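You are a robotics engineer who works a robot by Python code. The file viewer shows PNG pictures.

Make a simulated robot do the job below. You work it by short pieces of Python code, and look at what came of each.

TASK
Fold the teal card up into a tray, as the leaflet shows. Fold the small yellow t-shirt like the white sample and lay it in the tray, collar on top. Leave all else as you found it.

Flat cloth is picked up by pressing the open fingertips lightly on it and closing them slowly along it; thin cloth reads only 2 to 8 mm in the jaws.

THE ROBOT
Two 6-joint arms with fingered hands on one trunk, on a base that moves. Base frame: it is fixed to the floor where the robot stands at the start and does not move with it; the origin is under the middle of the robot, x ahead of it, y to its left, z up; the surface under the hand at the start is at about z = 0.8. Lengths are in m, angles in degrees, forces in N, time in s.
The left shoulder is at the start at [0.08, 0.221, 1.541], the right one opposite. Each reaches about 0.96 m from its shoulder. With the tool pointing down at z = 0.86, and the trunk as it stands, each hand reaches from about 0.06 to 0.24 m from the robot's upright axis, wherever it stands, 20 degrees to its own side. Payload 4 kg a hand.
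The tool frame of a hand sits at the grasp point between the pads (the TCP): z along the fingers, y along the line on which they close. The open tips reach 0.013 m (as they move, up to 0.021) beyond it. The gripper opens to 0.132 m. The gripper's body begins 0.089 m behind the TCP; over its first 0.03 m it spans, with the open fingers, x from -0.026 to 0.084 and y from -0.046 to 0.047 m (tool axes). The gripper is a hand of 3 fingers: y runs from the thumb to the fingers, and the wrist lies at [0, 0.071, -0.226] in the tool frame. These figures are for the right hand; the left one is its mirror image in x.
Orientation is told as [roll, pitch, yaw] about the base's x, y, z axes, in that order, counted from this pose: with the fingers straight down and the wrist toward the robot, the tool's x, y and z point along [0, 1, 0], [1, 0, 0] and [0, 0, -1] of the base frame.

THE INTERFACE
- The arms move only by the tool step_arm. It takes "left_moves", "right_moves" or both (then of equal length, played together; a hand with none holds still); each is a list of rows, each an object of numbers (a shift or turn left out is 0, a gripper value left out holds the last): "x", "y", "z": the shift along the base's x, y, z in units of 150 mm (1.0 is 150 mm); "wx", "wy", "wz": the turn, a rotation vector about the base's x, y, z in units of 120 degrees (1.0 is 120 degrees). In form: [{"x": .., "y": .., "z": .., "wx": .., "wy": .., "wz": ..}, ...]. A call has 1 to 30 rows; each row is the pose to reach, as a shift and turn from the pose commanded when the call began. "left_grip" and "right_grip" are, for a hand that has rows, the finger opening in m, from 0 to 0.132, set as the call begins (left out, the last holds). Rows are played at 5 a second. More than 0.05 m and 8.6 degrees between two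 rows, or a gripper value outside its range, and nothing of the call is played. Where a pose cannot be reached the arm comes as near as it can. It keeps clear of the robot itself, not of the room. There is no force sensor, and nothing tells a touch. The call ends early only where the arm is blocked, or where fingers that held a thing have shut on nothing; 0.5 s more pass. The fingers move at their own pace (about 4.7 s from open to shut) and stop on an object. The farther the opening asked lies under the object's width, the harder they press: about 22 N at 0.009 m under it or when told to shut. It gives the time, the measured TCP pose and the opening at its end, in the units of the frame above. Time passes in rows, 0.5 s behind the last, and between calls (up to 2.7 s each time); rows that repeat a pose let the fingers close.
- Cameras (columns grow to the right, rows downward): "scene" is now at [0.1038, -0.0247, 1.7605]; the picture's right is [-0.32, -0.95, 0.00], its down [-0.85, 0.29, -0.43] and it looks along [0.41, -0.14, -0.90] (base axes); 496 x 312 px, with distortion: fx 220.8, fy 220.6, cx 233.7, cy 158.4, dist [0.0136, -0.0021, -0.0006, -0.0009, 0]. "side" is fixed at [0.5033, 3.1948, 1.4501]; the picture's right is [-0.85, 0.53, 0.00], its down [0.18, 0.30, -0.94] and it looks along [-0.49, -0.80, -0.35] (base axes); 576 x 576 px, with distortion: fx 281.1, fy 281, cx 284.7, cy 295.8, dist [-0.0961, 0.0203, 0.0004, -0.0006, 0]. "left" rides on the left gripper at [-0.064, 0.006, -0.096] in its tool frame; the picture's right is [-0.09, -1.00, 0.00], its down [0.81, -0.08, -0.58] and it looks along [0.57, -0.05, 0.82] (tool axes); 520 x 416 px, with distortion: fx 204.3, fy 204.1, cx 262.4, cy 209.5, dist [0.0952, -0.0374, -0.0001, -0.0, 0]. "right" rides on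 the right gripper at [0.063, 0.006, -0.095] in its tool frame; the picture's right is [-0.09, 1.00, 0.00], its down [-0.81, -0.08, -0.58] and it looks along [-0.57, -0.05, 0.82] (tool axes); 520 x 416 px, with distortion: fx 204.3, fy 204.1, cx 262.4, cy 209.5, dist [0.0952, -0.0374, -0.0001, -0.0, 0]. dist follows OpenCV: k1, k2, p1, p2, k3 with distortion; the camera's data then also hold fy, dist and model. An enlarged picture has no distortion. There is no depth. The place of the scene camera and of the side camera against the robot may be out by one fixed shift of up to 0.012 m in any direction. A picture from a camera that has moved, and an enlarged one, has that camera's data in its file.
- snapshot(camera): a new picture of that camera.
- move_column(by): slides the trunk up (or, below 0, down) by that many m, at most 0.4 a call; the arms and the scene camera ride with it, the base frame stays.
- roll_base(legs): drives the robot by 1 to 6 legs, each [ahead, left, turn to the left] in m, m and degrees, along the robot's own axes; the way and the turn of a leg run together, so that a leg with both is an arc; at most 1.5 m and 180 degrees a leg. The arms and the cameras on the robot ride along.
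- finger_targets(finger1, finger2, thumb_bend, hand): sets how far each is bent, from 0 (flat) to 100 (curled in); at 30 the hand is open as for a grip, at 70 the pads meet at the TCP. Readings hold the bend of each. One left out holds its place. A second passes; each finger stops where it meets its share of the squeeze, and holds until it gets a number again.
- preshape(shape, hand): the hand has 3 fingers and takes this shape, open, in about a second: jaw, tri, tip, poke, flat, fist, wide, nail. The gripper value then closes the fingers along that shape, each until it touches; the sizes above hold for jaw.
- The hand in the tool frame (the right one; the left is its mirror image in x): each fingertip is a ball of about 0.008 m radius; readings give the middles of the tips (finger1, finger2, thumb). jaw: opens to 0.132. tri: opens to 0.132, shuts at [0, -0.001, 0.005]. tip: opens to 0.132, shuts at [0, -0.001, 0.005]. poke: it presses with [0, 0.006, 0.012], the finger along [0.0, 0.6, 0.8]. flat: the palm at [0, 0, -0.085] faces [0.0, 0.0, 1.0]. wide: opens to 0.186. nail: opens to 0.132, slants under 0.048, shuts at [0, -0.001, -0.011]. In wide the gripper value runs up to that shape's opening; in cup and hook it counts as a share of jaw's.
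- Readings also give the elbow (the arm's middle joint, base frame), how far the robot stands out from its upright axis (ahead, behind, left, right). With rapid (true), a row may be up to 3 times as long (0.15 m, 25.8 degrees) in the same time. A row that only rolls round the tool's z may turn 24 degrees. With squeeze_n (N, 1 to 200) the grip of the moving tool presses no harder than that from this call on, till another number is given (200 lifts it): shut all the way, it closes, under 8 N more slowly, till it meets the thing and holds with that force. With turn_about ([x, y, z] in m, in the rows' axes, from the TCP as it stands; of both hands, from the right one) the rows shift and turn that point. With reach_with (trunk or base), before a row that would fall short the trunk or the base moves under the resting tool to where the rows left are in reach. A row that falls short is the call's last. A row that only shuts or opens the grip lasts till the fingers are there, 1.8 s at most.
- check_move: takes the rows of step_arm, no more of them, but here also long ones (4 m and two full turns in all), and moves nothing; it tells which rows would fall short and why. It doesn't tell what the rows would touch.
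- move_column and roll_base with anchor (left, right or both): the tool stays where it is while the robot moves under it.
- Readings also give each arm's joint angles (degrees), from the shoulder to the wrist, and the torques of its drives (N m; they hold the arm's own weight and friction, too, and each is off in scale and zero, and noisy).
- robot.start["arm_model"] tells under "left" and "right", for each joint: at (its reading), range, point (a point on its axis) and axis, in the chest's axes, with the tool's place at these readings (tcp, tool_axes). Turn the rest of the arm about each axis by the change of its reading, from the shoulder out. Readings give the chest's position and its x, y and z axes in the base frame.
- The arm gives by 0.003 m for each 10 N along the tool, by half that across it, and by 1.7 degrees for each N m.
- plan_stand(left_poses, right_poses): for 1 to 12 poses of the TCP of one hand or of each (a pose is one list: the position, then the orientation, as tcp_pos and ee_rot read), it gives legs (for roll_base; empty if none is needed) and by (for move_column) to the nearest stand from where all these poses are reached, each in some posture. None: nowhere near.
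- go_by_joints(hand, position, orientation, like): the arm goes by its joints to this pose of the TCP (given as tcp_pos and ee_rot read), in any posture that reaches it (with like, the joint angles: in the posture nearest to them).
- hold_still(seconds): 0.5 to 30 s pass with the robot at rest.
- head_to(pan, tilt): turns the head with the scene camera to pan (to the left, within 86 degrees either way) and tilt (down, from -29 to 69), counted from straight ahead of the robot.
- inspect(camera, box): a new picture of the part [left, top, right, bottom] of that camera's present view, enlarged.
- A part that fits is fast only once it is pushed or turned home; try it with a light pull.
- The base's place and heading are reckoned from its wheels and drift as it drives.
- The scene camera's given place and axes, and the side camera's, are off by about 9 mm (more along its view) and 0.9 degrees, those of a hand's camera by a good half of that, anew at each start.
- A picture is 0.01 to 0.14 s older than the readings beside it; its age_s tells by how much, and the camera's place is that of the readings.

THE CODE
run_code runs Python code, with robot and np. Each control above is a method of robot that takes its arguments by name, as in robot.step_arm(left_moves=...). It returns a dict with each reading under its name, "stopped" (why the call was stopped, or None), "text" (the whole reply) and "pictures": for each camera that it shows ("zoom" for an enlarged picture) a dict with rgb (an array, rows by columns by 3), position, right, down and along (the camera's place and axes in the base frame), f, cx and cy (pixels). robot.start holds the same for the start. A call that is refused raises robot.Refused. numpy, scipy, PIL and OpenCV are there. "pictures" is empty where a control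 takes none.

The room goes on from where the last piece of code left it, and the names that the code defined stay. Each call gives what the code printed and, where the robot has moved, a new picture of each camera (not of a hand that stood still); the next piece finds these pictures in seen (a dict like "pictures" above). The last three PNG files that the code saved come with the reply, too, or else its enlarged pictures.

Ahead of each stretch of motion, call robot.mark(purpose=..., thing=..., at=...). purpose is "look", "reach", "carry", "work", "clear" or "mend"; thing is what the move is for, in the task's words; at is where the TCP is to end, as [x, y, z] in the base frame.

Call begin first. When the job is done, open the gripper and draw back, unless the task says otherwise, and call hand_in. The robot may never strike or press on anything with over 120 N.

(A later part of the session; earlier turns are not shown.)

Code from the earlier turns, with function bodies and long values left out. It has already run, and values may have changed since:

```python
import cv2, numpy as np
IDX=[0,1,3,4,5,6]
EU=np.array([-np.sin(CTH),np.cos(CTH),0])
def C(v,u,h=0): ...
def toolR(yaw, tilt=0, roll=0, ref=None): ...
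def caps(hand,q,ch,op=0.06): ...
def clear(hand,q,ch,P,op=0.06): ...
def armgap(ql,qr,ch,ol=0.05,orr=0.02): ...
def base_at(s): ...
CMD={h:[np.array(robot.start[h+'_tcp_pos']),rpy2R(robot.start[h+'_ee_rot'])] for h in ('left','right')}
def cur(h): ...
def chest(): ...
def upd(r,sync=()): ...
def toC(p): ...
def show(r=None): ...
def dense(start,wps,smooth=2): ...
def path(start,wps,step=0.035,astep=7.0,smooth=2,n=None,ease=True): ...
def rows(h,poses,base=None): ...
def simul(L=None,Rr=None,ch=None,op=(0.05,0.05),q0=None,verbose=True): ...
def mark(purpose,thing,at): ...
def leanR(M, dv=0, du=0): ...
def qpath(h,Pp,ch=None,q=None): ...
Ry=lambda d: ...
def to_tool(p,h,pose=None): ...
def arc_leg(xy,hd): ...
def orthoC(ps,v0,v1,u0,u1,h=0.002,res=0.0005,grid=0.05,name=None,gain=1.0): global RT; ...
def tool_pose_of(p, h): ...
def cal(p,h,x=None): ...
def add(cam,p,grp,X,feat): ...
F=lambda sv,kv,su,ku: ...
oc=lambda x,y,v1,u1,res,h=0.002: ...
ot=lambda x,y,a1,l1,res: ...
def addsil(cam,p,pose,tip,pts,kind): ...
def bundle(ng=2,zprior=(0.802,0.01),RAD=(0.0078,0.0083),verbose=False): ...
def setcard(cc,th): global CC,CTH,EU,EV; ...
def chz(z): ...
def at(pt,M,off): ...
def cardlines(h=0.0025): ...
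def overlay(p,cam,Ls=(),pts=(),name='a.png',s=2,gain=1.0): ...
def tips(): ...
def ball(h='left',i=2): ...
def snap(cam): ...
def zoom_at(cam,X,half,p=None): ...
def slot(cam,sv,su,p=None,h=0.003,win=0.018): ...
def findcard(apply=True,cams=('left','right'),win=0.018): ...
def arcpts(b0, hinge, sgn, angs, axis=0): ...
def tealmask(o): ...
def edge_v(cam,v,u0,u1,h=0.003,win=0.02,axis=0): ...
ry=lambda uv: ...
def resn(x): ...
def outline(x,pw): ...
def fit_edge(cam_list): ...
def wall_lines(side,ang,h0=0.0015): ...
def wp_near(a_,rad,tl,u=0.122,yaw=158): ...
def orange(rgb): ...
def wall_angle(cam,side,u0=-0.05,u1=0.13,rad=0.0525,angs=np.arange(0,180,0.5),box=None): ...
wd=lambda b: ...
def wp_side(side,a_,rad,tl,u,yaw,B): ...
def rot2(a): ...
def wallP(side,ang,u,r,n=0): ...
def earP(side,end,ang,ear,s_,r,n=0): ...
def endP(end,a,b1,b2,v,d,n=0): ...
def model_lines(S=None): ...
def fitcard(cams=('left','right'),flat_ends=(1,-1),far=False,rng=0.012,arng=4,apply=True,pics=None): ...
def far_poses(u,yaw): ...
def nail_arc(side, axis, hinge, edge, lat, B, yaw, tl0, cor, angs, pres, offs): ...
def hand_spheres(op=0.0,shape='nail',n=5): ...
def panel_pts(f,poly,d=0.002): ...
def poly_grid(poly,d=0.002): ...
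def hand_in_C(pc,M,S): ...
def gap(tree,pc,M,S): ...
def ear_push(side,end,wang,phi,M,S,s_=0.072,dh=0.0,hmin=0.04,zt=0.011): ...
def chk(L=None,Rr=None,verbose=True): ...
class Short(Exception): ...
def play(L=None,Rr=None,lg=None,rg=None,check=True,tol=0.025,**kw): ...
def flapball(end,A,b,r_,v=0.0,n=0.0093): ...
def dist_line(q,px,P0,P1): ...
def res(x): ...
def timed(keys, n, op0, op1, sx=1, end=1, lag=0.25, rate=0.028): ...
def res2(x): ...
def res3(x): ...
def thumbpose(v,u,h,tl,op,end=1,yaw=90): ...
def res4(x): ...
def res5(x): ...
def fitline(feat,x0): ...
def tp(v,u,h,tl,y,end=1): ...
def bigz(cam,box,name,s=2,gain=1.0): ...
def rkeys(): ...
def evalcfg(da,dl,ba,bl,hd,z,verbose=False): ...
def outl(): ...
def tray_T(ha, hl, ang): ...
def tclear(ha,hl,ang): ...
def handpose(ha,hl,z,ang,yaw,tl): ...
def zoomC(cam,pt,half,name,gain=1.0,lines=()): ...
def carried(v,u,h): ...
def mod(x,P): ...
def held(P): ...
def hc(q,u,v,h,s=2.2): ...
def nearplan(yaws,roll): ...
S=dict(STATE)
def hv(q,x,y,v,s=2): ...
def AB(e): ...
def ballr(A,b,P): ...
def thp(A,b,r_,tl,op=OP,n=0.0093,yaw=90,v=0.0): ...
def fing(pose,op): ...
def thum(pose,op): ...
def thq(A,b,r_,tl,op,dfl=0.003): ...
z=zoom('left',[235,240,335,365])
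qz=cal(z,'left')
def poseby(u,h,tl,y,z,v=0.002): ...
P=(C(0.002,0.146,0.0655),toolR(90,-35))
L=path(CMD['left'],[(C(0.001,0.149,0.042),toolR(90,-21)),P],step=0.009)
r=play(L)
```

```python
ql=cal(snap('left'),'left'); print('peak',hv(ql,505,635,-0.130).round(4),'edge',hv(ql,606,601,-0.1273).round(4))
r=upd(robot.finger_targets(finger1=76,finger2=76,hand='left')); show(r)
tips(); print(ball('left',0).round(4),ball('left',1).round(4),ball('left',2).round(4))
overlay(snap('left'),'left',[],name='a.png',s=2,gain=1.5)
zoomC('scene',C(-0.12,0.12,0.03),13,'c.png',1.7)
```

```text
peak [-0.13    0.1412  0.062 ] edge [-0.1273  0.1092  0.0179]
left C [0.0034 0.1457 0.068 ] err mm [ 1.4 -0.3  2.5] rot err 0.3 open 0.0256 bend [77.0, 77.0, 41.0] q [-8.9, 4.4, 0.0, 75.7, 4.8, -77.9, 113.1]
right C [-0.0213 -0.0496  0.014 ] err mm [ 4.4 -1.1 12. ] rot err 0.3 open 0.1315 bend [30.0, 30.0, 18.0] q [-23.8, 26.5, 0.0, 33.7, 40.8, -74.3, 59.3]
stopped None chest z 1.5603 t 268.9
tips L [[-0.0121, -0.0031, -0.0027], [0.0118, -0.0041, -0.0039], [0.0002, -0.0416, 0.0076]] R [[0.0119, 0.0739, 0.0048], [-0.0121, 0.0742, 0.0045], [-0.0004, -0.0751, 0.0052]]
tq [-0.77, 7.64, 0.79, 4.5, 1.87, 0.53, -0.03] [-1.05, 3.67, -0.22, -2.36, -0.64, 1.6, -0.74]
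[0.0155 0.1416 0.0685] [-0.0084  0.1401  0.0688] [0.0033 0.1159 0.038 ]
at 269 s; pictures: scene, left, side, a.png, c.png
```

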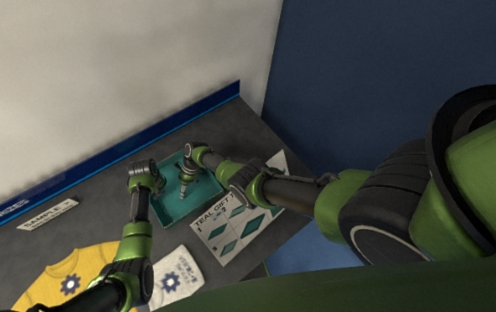

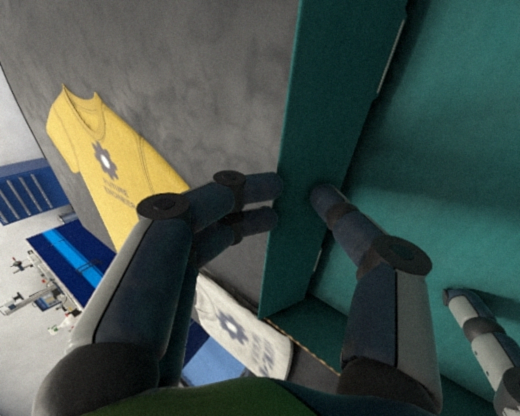

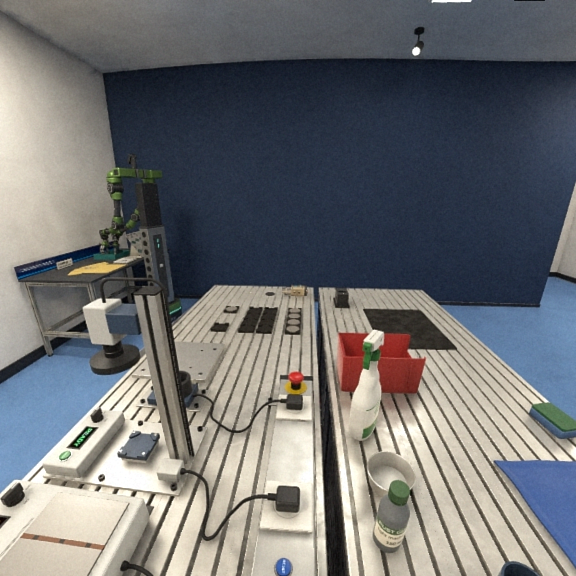

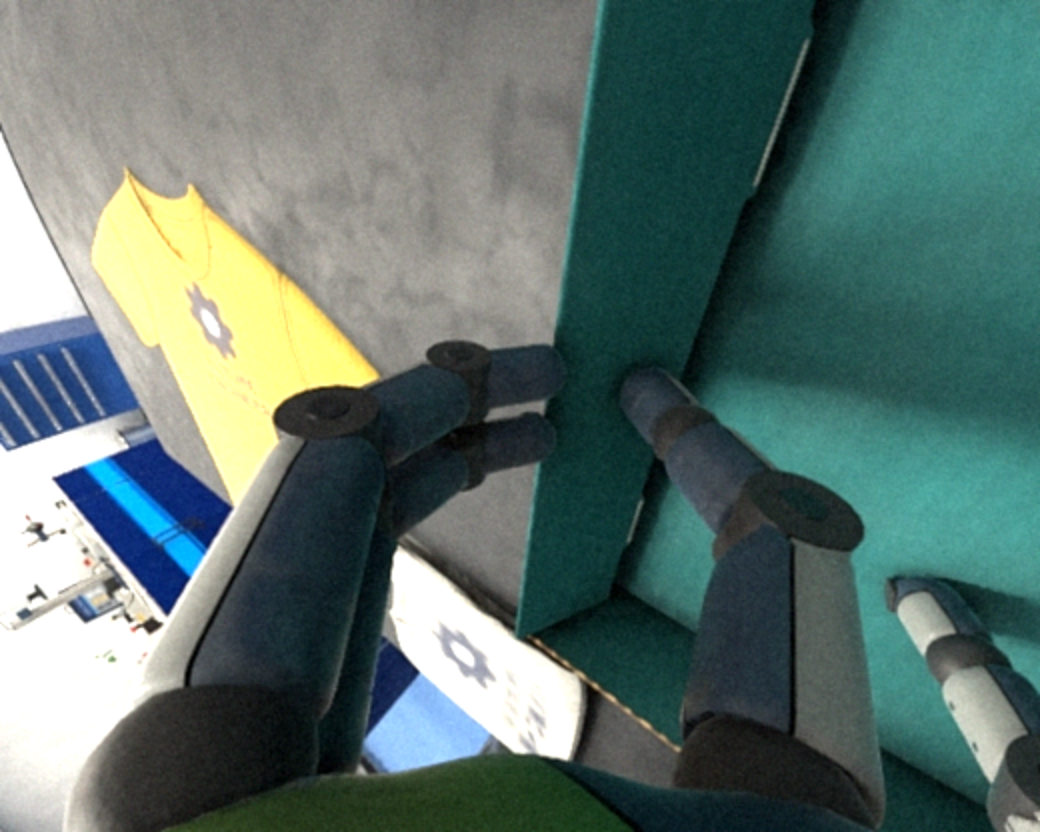

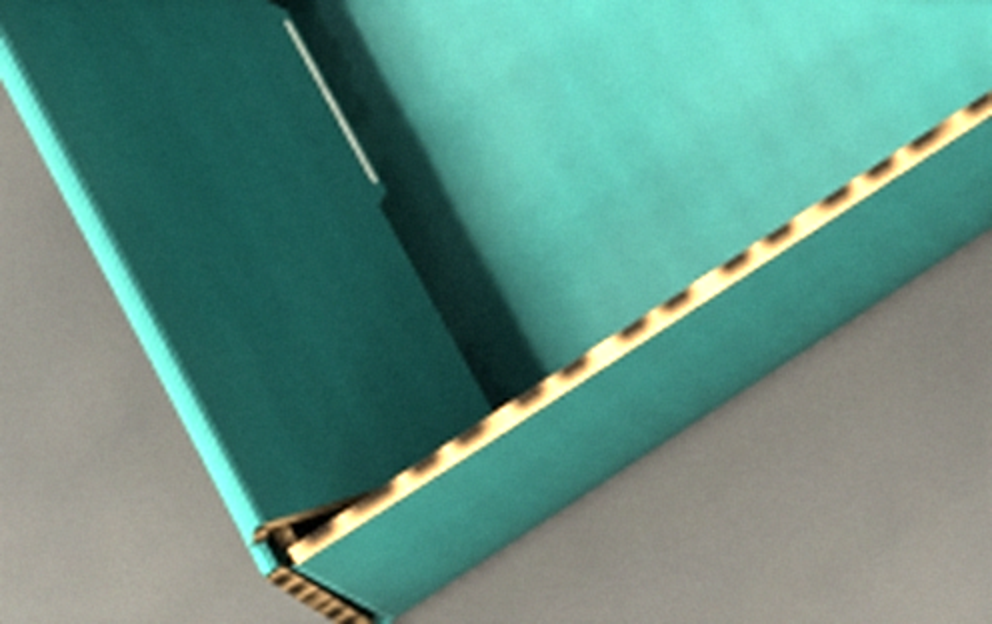

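```python
M=toolR(90,-35)
L=[(C(0.002,u,h),M) for u,h in ((0.145,0.061),(0.1435,0.0565),(0.142,0.052))]
mark('work','teal card: top of the left end wall',L[-1][0])
r=play(L)
tips(); print(ball('left',0).round(4),ball('left',1).round(4),ball('left',2).round(4))
overlay(snap('left'),'left',[],name='a.png',s=2,gain=1.5)
zoomC('scene',C(-0.12,0.12,0.03),13,'c.png',1.7)
```

```text
left C [0.0035 0.1362 0.066 ] err mm [ 1.5 -5.8 14. ] rot err 0.6 open 0.0278 bend [72.0, 72.0, 59.0] q [-10.0, 5.4, 0.0, 73.8, 4.4, -76.8, 114.3]
right C [-0.0215 -0.0499  0.0137] err mm [ 4.3 -1.4 11.7] rot err 0.8 open 0.1309 bend [31.0, 30.0, 31.0] q [-24.1, 26.8, 0.0, 33.1, 40.6, -73.4, 59.0]
stopped None chest z 1.5605 t 270.2
tips L [[-0.0111, 0.006, 0.0019], [0.0113, 0.0056, 0.0011], [0.0004, -0.0348, 0.0067]] R [[0.012, 0.0728, 0.0048], [-0.0114, 0.0741, 0.0057], [0.0003, -0.0754, 0.0039]]
tq [1.02, -1.08, 1.14, -2.76, 2.58, 2.45, -0.48] [0.22, 2.2, -0.17, -3.24, -0.53, 0.13, -0.19]
[0.0146 0.1422 0.068 ] [-0.0078  0.1415  0.0682] [0.0033 0.1116 0.0405]
at 270 s; pictures: scene, left, side, a.png, c.png
```

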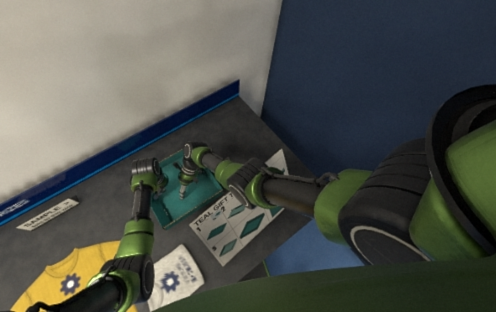

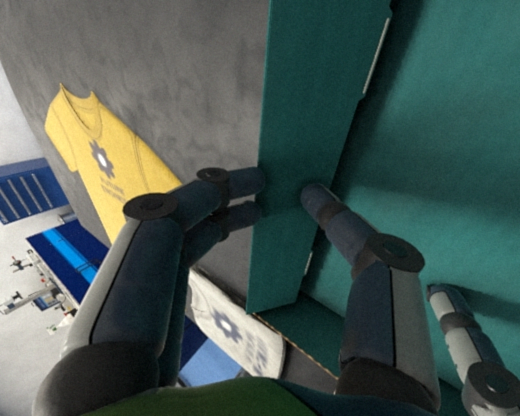

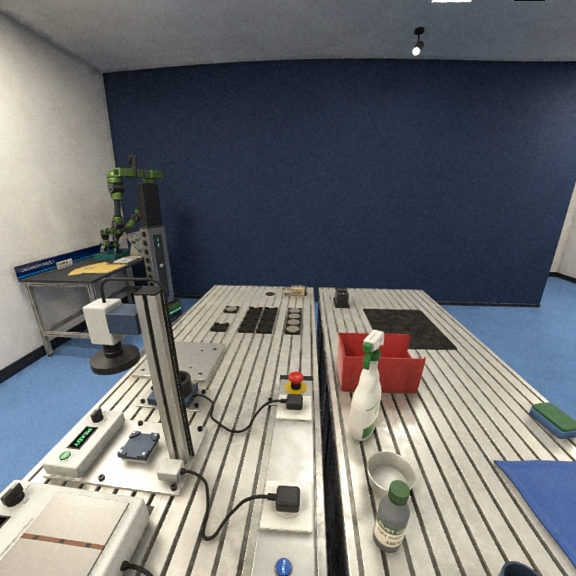

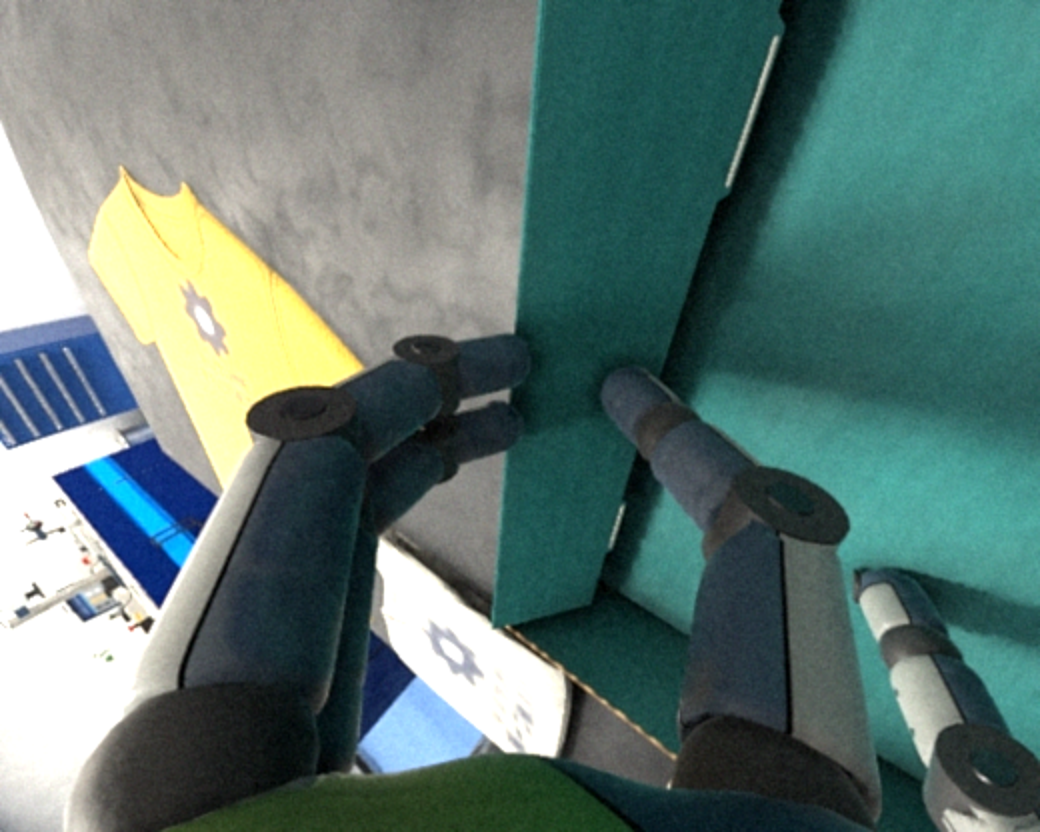

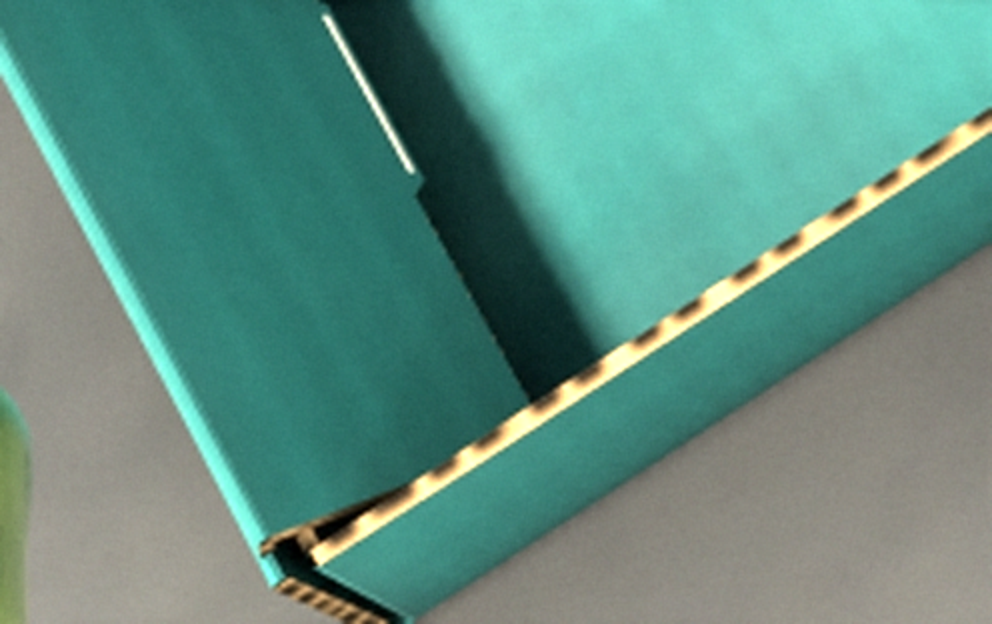

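```python
r=upd(robot.finger_targets(finger1=84,finger2=84,thumb_bend=63,hand='left')); show(r); tips()
L=[(C(0.002,u,h),M) for u,h in ((0.138,0.052),(0.134,0.0515))]
r=play(L)
tips(); print(ball('left',0).round(4),ball('left',1).round(4),ball('left',2).round(4))
overlay(snap('left'),'left',[],name='a.png',s=2,gain=1.5)
zoomC('scene',C(-0.12,0.12,0.03),13,'c.png',1.7)
```

```text
left C [0.0036 0.136  0.0648] err mm [ 1.6 -6.  12.8] rot err 0.6 open 0.0054 bend [73.0, 73.0, 65.0] q [-10.0, 5.4, 0.0, 73.7, 4.5, -76.6, 114.3]
right C [-0.0214 -0.0501  0.014 ] err mm [ 4.3 -1.6 12. ] rot err 0.6 open 0.1318 bend [30.0, 30.0, 23.0] q [-23.9, 26.7, 0.0, 33.2, 40.8, -73.7, 58.9]
stopped None chest z 1.5603 t 271.2
tips L [[-0.0119, 0.0053, -0.0009], [0.0113, 0.0055, 0.0], [-0.0003, -0.0122, -0.0006]] R [[0.0114, 0.073, 0.0058], [-0.0115, 0.0743, 0.0053], [-0.0001, -0.0746, 0.0048]]
tq [2.13, 0.11, 0.94, -1.56, 1.86, 2.02, -0.68] [-0.31, 2.4, -0.42, -3.1, -0.65, 0.33, -0.23]
left C [0.0035 0.133  0.0644] err mm [ 1.5 -1.  12.9] rot err 0.8 open 0.0285 bend [72.0, 72.0, 58.0] q [-10.8, 5.9, 0.0, 72.9, 3.9, -76.4, 115.2]
right C [-0.0217 -0.0493  0.0136] err mm [ 4.1 -0.8 11.6] rot err 0.5 open 0.1306 bend [30.0, 29.0, 30.0] q [-23.9, 26.8, 0.0, 33.0, 40.9, -73.7, 58.8]
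stopped None chest z 1.5604 t 272.3
tips L [[-0.0123, 0.0067, 0.0008], [0.0115, 0.0069, 0.0013], [0.0004, -0.0345, 0.0066]] R [[0.0117, 0.0738, 0.0049], [-0.0112, 0.0755, 0.0048], [0.0004, -0.0743, 0.0038]]
tq [-2.52, 1.18, 0.58, -2.92, 4.67, 3.03, -0.43] [-1.03, 3.16, -0.2, -2.59, -0.45, 0.22, -0.22]
[0.0158 0.139  0.0678] [-0.008   0.1394  0.0672] [0.0034 0.1088 0.039 ]
at 272 s; pictures: scene, left, side, a.png, c.png
```

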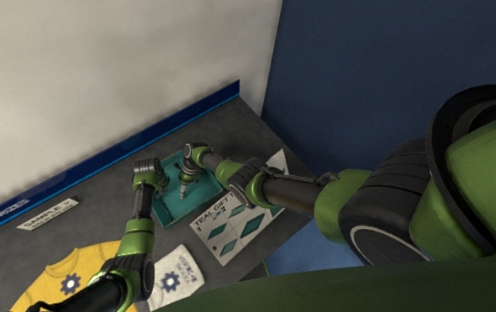

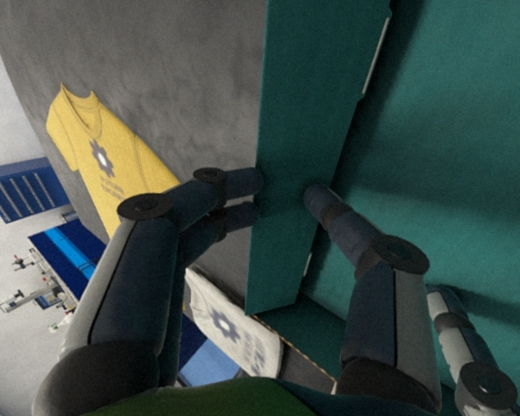

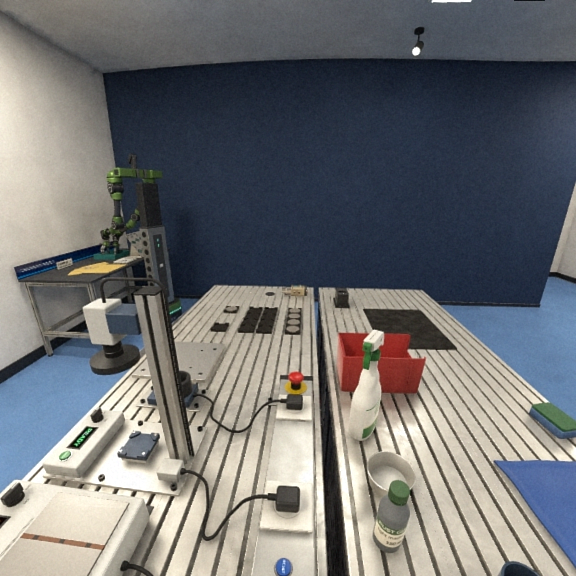

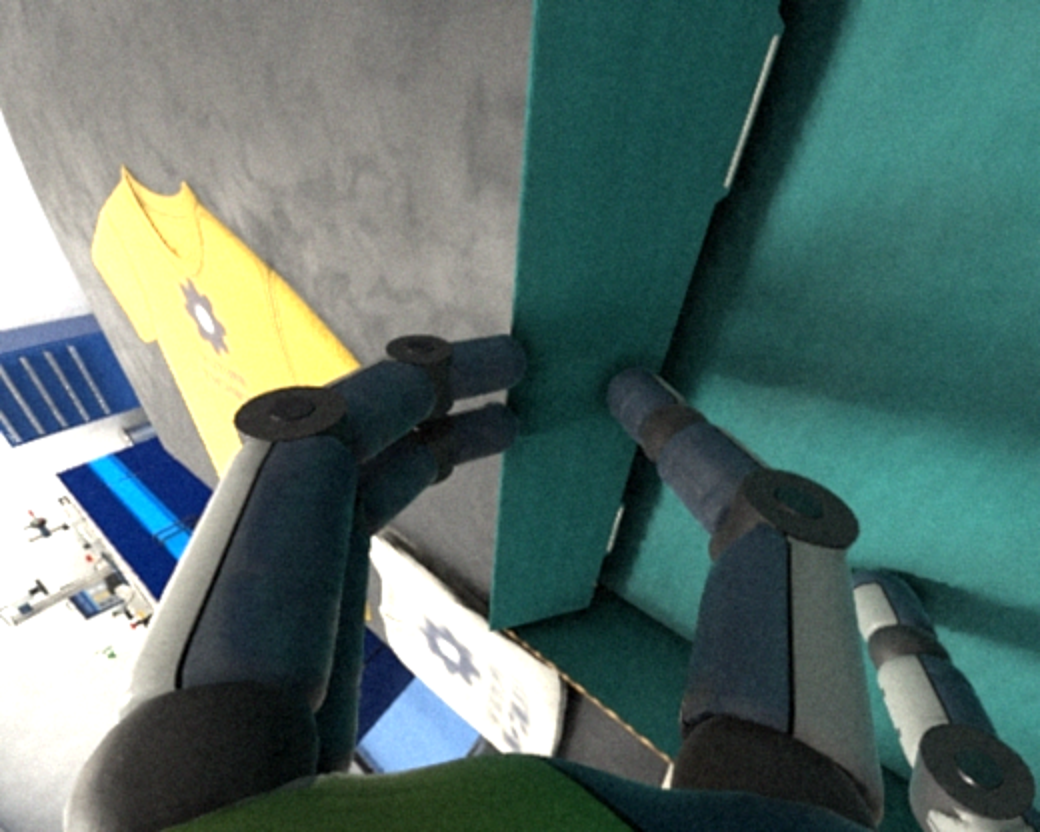

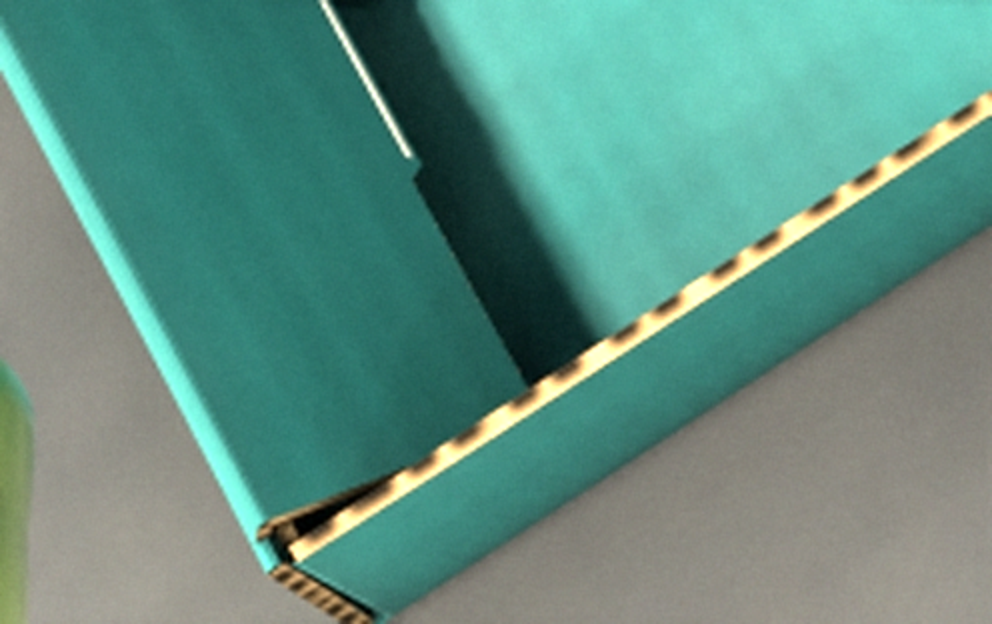

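```python
ql=cal(snap('left'),'left'); print('peak',hv(ql,492,627,-0.130).round(4),'edge',hv(ql,591,606,-0.1273).round(4))
L=[(C(0.002,u,h),M) for u,h in ((0.130,0.050),(0.126,0.048))]
r=play(L)
tips(); print(ball('left',0).round(4),ball('left',1).round(4),ball('left',2).round(4))
overlay(snap('left'),'left',[],name='a.png',s=2,gain=1.5)
zoomC('scene',C(-0.12,0.12,0.03),13,'c.png',1.7)
```

```text
peak [-0.13    0.1383  0.06  ] edge [-0.1273  0.1046  0.0215]
left C [0.0036 0.1258 0.0624] err mm [ 1.6 -0.2 14.4] rot err 1.3 open 0.032 bend [68.0, 68.0, 59.0] q [-12.0, 6.8, 0.0, 71.2, 3.3, -75.9, 116.5]
right C [-0.0217 -0.0494  0.0142] err mm [ 4.  -0.9 12.2] rot err 0.5 open 0.1318 bend [30.0, 30.0, 23.0] q [-23.8, 26.8, 0.0, 33.0, 40.9, -73.7, 58.7]
stopped None chest z 1.5604 t 273.5
tips L [[-0.0123, 0.0133, 0.0021], [0.0116, 0.0125, 0.0031], [0.0006, -0.0328, 0.0072]] R [[0.0117, 0.0738, 0.0049], [-0.0114, 0.0733, 0.0059], [0.0003, -0.0744, 0.0045]]
tq [-4.12, 0.96, 0.67, -2.35, 6.22, 3.7, -0.29] [-1.22, 1.92, -0.23, -2.25, -0.32, 0.17, -0.22]
[0.0158 0.1378 0.0687] [-0.0081  0.1377  0.0671] [0.0033 0.1036 0.0373]
at 273 s; pictures: scene, left, side, a.png, c.png
```

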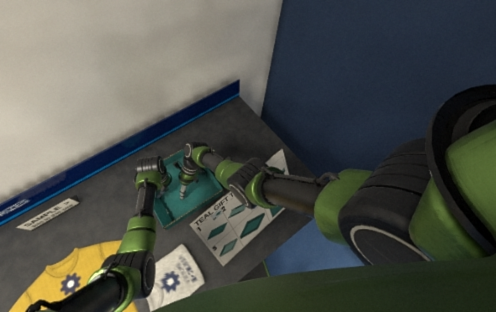

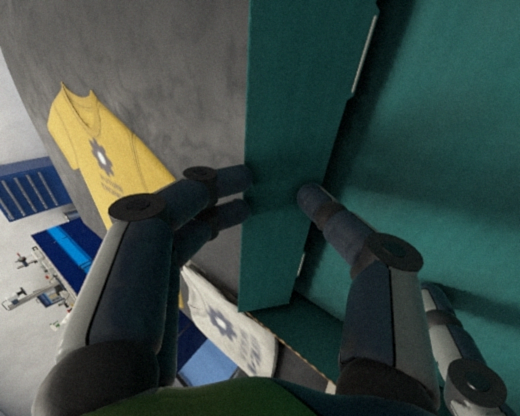

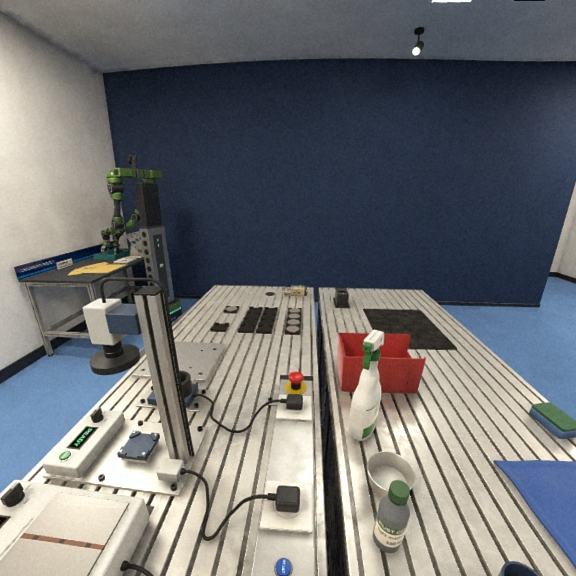

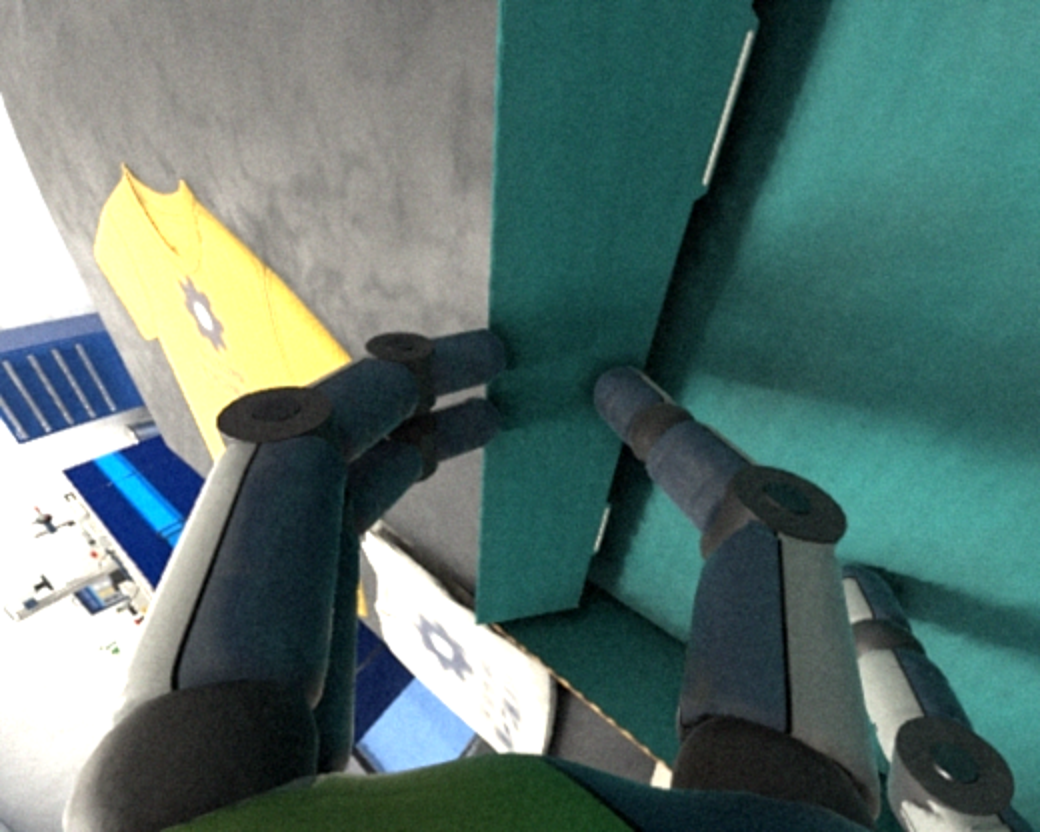

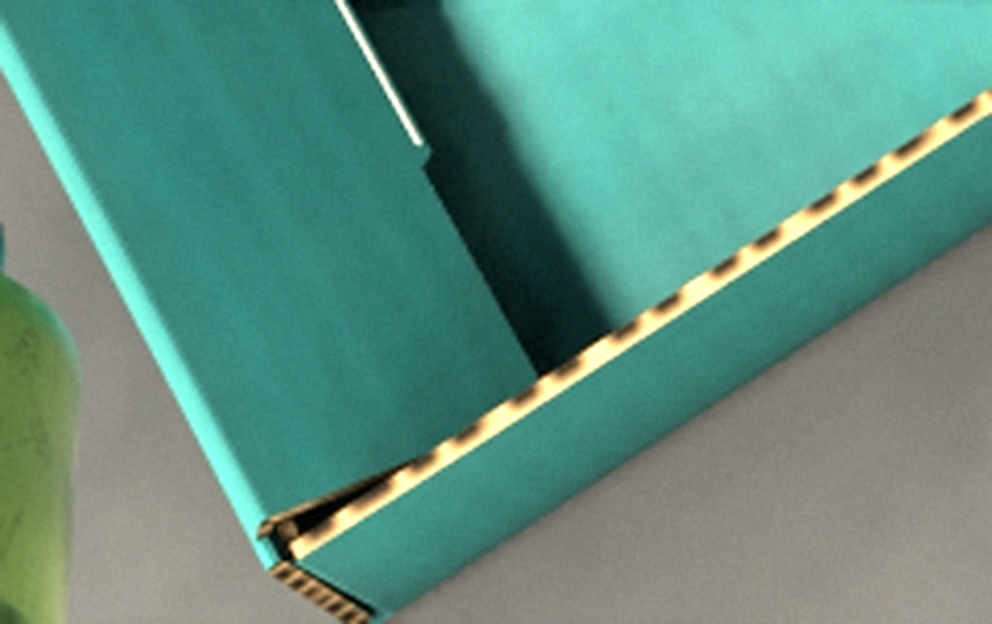

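```python
ql=cal(snap('left'),'left'); print('peak',hv(ql,477,623,-0.130).round(4),'edge',hv(ql,578,607,-0.1273).round(4))
qr=cal(snap('right'),'right')
overlay(snap('right'),'right',model_lines(),name='b.png',s=2,gain=1.4)
bigz('left',[225,270,305,334],'a.png',2,1.8)
```

```text
peak [-0.13    0.1379  0.0611] edge [-0.1273  0.1026  0.024 ]
at 273 s; pictures: b.png, a.png
```

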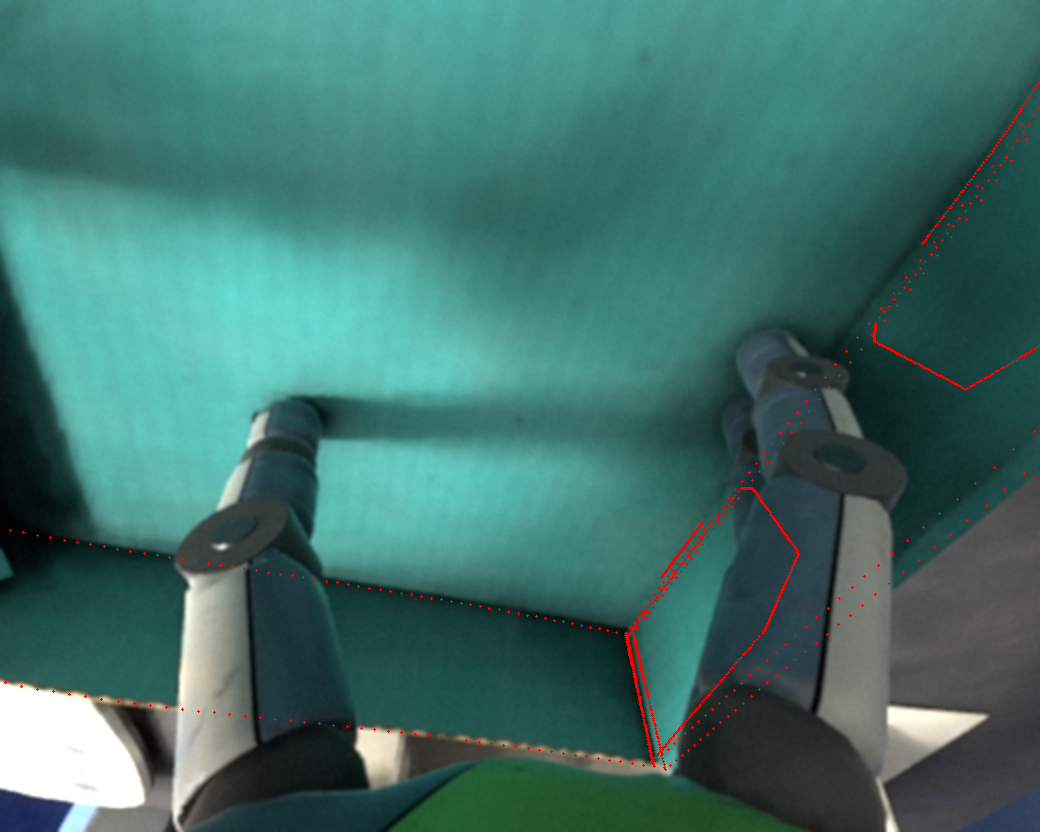

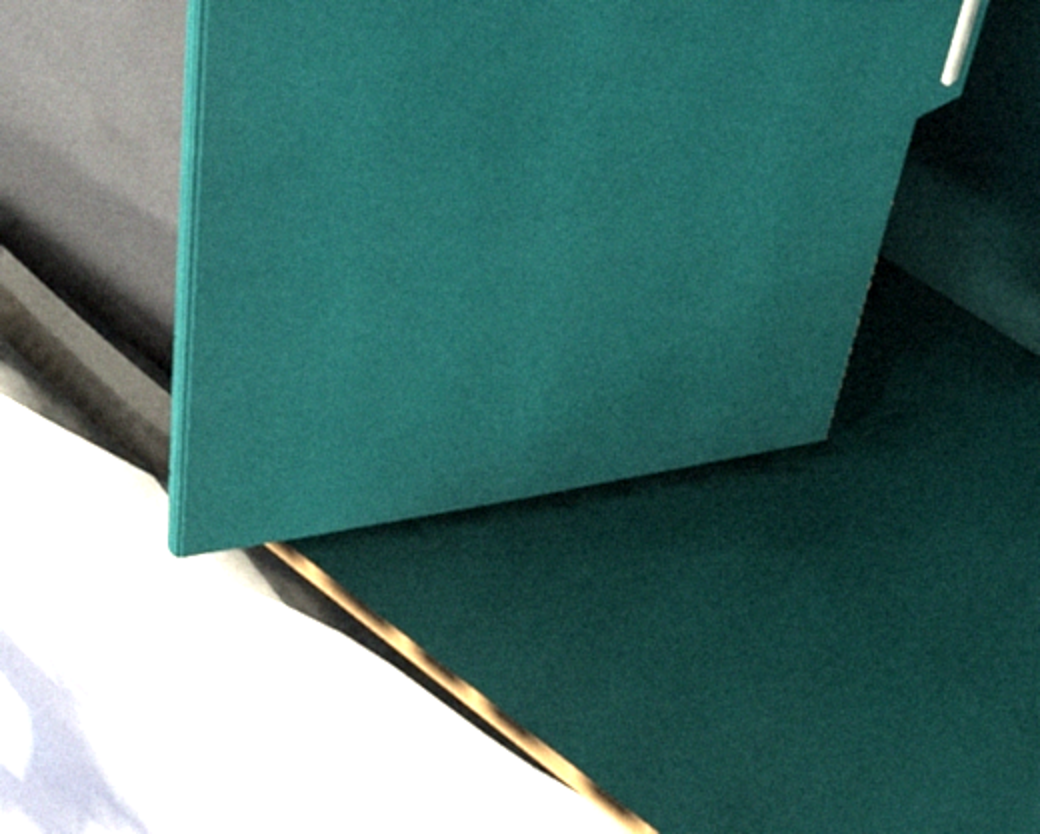

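```python
THW=np.array([0,-0.075,0.004])
def rthumb(v,u,h,yaw,tl,roll=-2): return at(C(v,u,h),toolR(yaw,tl,roll),THW)
for lv in (0.03,0.05):
  PL=(C(lv,0.145,0.041),toolR(90,8))
  for yaw in (-70,-80,-90):
    for v in (-0.04,-0.06):
        PR=rthumb(v,0.126,0.024,yaw,5)
        q,bad,w=simul([PL],[PR],op=(0.017,0.132),verbose=False)
        print(lv,yaw,v,bad,w['r-leaf'],w['arms'],np.round(q['right'][IDX]),'fingers',toC(PR[0]+PR[1]@np.array([0,0.074,0.005])).round(3))
```

```text
0.03 -70 -0.04 [('r', 0)] (0.115, 'fore', 0) (0.027, 't/t', 0) [-33.  45.   2.  54. -59.  52.] fingers [ 0.011 -0.013  0.01 ]
0.03 -70 -0.06 [] (0.067, 'fore', 0) (0.014, 't/cam', 0) [-34.  35.  17.  52. -64.  59.] fingers [-0.009 -0.013  0.01 ]
0.03 -80 -0.04 [] (0.045, 'fore', 0) (0.028, 't/cam', 0) [-33.  29.  28.  53. -61.  69.] fingers [-0.014 -0.02   0.01 ]
0.03 -80 -0.06 [] (0.021, 'fore', 0) (0.028, 't/cam', 0) [-34.  23.  39.  51. -64.  74.] fingers [-0.034 -0.02   0.01 ]
0.03 -90 -0.04 [] (0.013, 'fore', 0) (0.039, 't/cam', 0) [-34.  21.  43.  52. -57.  81.] fingers [-0.04  -0.022  0.01 ]
0.03 -90 -0.06 [] (0.002, 'fore', 0) (0.043, 't/cam', 0) [-35.  16.  50.  51. -58.  84.] fingers [-0.06  -0.022  0.01 ]
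0.05 -70 -0.04 [('r', 0)] (0.115, 'fore', 0) (0.025, 't/cam', 0) [-33.  45.   2.  54. -59.  52.] fingers [ 0.011 -0.013  0.01 ]
0.05 -70 -0.06 [] (0.067, 'fore', 0) (0.017, 't/cam', 0) [-34.  35.  17.  52. -64.  59.] fingers [-0.009 -0.013  0.01 ]
0.05 -80 -0.04 [] (0.045, 'fore', 0) (0.028, 't/cam', 0) [-33.  29.  28.  53. -61.  69.] fingers [-0.014 -0.02   0.01 ]
0.05 -80 -0.06 [] (0.021, 'fore', 0) (0.034, 't/cam', 0) [-34.  23.  39.  51. -64.  74.] fingers [-0.034 -0.02   0.01 ]
0.05 -90 -0.04 [] (0.013, 'fore', 0) (0.043, 't/cam', 0) [-34.  21.  43.  52. -57.  81.] fingers [-0.04  -0.022  0.01 ]
0.05 -90 -0.06 [] (0.002, 'fore', 0) (0.051, 't/cam', 0) [-35.  16.  50.  51. -58.  84.] fingers [-0.06  -0.022  0.01 ]
at 273 s; pictures: none, as the robot has not moved
```

```python
PL=(C(0.035,0.146,0.040),toolR(90,8))
mark('mend','teal card: left end wall',PL[0])
r=play(path(CMD['left'],[(C(0.002,0.146,0.066),M)],step=0.012,ease=False))
r=upd(robot.finger_targets(finger1=69,finger2=69,thumb_bend=65,hand='left')); show(r); tips()
L=path(CMD['left'],[(C(0.015,0.150,0.053),toolR(90,-15)),PL],step=0.012)
for P in L: print(toC(P[0]+P[1]@np.array([0,0.0097,0.005])).round(3),toC(P[0]+P[1]@np.array([0,-0.029,0.006])).round(3))
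r=play(L)
tips(); print(ball('left',0).round(4),ball('left',1).round(4),ball('left',2).round(4))
overlay(snap('left'),'left',[],name='a.png',s=2,gain=1.5)
zoomC('scene',C(0.0,0.1,0.03),40,'c.png',1.4)
```

```text
left C [0.0034 0.1441 0.0677] err mm [ 1.4 -1.9  1.7] rot err 0.3 open 0.0227 bend [76.0, 76.0, 58.0] q [-9.0, 4.3, 0.0, 75.8, 4.9, -77.9, 113.2]
right C [-0.0211 -0.05    0.0132] err mm [ 4.6 -1.5 11.2] rot err 0.9 open 0.1299 bend [30.0, 30.0, 31.0] q [-24.2, 26.2, 0.0, 34.3, 40.2, -74.1, 59.9]
stopped None chest z 1.5601 t 274.8
left C [0.003  0.1395 0.0681] err mm [ 1.  -6.5  2.1] rot err 0.8 open 0.0192 bend [69.0, 70.0, 62.0] q [-9.2, 4.4, 0.0, 75.9, 5.4, -77.8, 113.2]
right C [-0.021  -0.05    0.0137] err mm [ 4.8 -1.5 11.7] rot err 0.6 open 0.1318 bend [30.0, 30.0, 29.0] q [-24.2, 26.3, 0.0, 34.3, 40.4, -74.1, 59.9]
stopped None chest z 1.5602 t 276.4
tips L [[-0.0116, 0.0095, 0.0052], [0.0112, 0.0085, 0.0048], [0.0001, -0.0228, 0.0046]] R [[0.0117, 0.0738, 0.0049], [-0.0128, 0.0743, 0.0051], [-0.0007, -0.0763, 0.004]]
tq [5.21, 6.23, 0.47, 4.89, -2.33, -0.94, -0.18] [1.01, 2.92, -0.16, -2.87, -1.09, 1.43, -0.57]
[0.005 0.158 0.064] [0.005 0.125 0.043]
[0.008 0.159 0.06 ] [0.008 0.124 0.042]
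[0.012 0.16  0.055] [0.012 0.123 0.041]
[0.017 0.16  0.05 ] [0.017 0.122 0.04 ]
[0.022 0.159 0.045] [0.022 0.12  0.039]
[0.027 0.157 0.04 ] [0.027 0.119 0.039]
[0.031 0.156 0.037] [0.031 0.117 0.038]
[0.035 0.155 0.034] [0.035 0.116 0.038]
left C [0.0329 0.1428 0.0417] err mm [-2.1 -3.2  1.7] rot err 0.5 open 0.0163 bend [70.0, 70.0, 63.0] q [16.5, 6.4, 0.0, 66.4, 49.2, -80.0, 76.1]
right C [-0.0211 -0.0497  0.0137] err mm [ 4.6 -1.2 11.7] rot err 0.5 open 0.1315 bend [30.0, 30.0, 27.0] q [-24.0, 26.5, 0.0, 33.8, 40.6, -74.0, 59.4]
stopped None chest z 1.5602 t 278.7
tips L [[-0.0122, 0.0088, 0.004], [0.0114, 0.0076, 0.0035], [-0.0011, -0.0193, 0.0043]] R [[0.0117, 0.0738, 0.0049], [-0.0128, 0.0743, 0.0051], [-0.0004, -0.0756, 0.0038]]
tq [4.67, 12.19, 0.93, 7.12, -0.68, 1.56, -0.55] [-0.24, 2.85, -0.24, -2.27, -0.91, 1.11, -0.47]
[0.0452 0.1508 0.0364] [0.0216 0.1499 0.0372] [0.0339 0.123  0.0402]
at 279 s; pictures: scene, left, side, a.png, c.png
```

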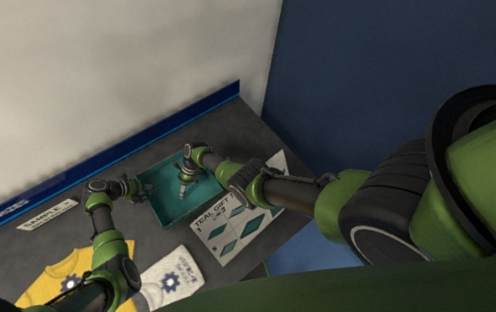

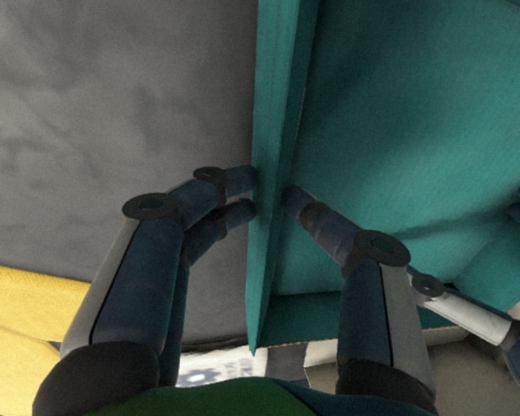

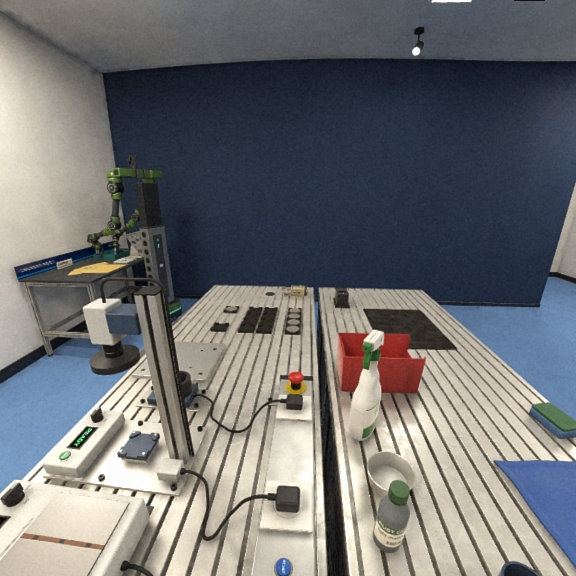

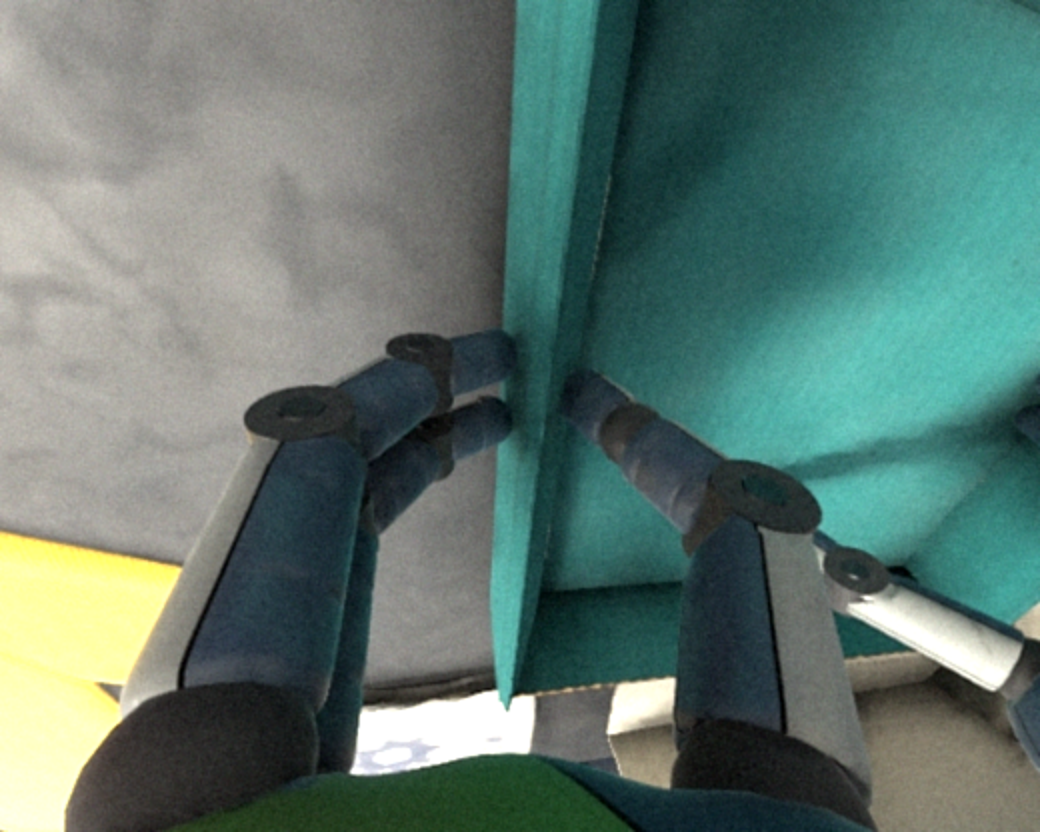

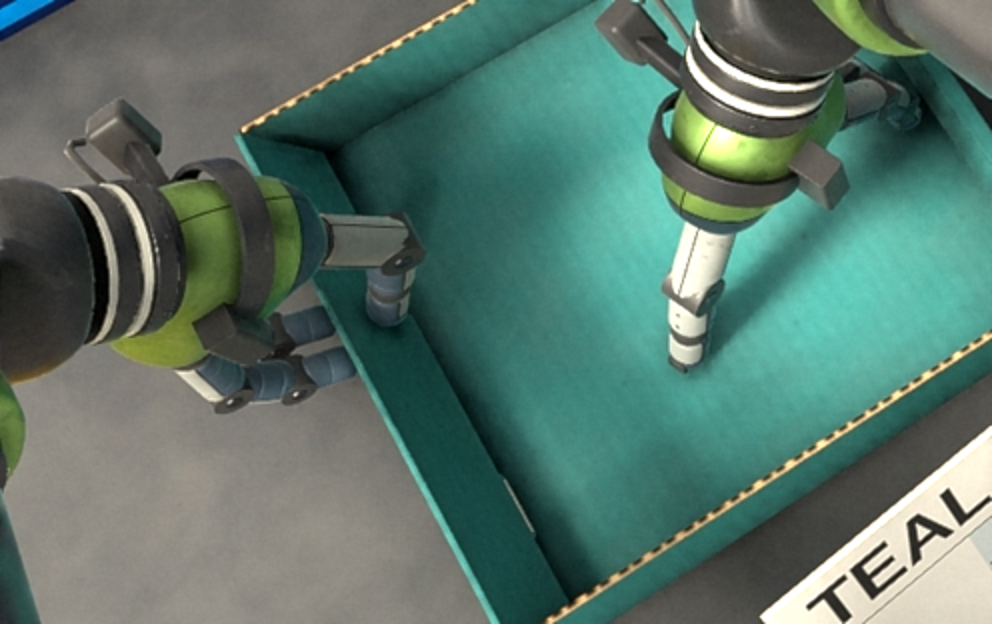

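```python
p0=CMD['right']
PRa=(p0[0]+np.array([0,0,0.017])+0.004*EU,p0[1])
PRb=rthumb(-0.045,0.105,0.031,-78,6); PRc=rthumb(-0.045,0.118,0.029,-78,6); PRd=rthumb(-0.045,0.119,0.0195,-78,6)
Rr=path(p0,[PRa,PRb,PRc,PRd],step=0.02,smooth=1)
for P in Rr: print(toC(P[0]+P[1]@THW).round(3),toC(P[0]+P[1]@np.array([0,0.074,0.005])).round(3))
simul([CMD['left']],Rr,op=(0.017,0.132))
mark('reach','teal card: left inner wall',Rr[-1][0])
r=play(None,Rr)
tips(); print(ball('left',0).round(4),ball('left',2).round(4),ball('right',0).round(4),ball('right',2).round(4))
overlay(snap('left'),'left',[],name='a.png',s=2,gain=1.5)
overlay(snap('right'),'right',model_lines(),name='b.png',s=2,gain=1.5)
zoomC('scene',C(0.0,0.1,0.03),40,'c.png',1.4)
```

```text
[-0.054  0.024  0.01 ] [ 0.003 -0.114  0.009]
[-0.053  0.039  0.017] [-0.    -0.1    0.013]
[-0.051  0.059  0.022] [-0.004 -0.083  0.014]
[-0.048  0.079  0.026] [-0.008 -0.064  0.014]
[-0.046  0.098  0.029] [-0.012 -0.047  0.014]
[-0.045  0.114  0.03 ] [-0.014 -0.031  0.013]
[-0.045  0.119  0.019] [-0.014 -0.026  0.003]
n 7 bad [] {'l-leaf': (0.168, 'elb', 0), 'l-board': (0.16, 'cam', 0), 'r-leaf': (0.035, 'fore', 2), 'r-board': (0.231, 'cam', 4), 'arms': (0.032, 't/cam', 6)} maxjump {'left': 1, 'right': 9} end q {'left': array([ 17.,   7.,  65.,  49., -79.,  76.]), 'right': array([-32.,  30.,  25.,  54., -62.,  65.])}
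left C [0.0374 0.1454 0.0406] err mm [ 2.4 -0.6  0.6] rot err 0.3 open 0.0154 bend [70.0, 69.0, 64.0] q [16.7, 6.6, 0.0, 66.2, 48.9, -79.7, 75.8]
right C [-0.0288  0.0433  0.0196] err mm [ 0.8 -2.3  4. ] rot err 1.1 open 0.1318 bend [27.0, 26.0, 30.0] q [-32.6, 26.5, 0.0, 33.5, 51.3, -64.1, 70.1]
stopped None chest z 1.5603 t 280.8
tips L [[-0.0124, 0.0093, 0.0044], [0.0115, 0.0094, 0.005], [-0.0007, -0.0191, 0.0036]] R [[0.0124, 0.0764, 0.0042], [-0.0123, 0.0781, 0.0035], [-0.0004, -0.0731, 0.0047]]
tq [0.19, 8.11, 1.98, 4.74, 0.85, -0.38, 0.04] [-0.97, 13.65, -0.2, 3.61, 0.55, 0.97, -0.89]
[0.0498 0.1539 0.035 ] [0.038  0.126  0.0397] [-0.0015 -0.0285  0.009 ] [-0.0436  0.115   0.0214]
at 281 s; pictures: scene, right, left, side, a.png, b.png, c.png
```

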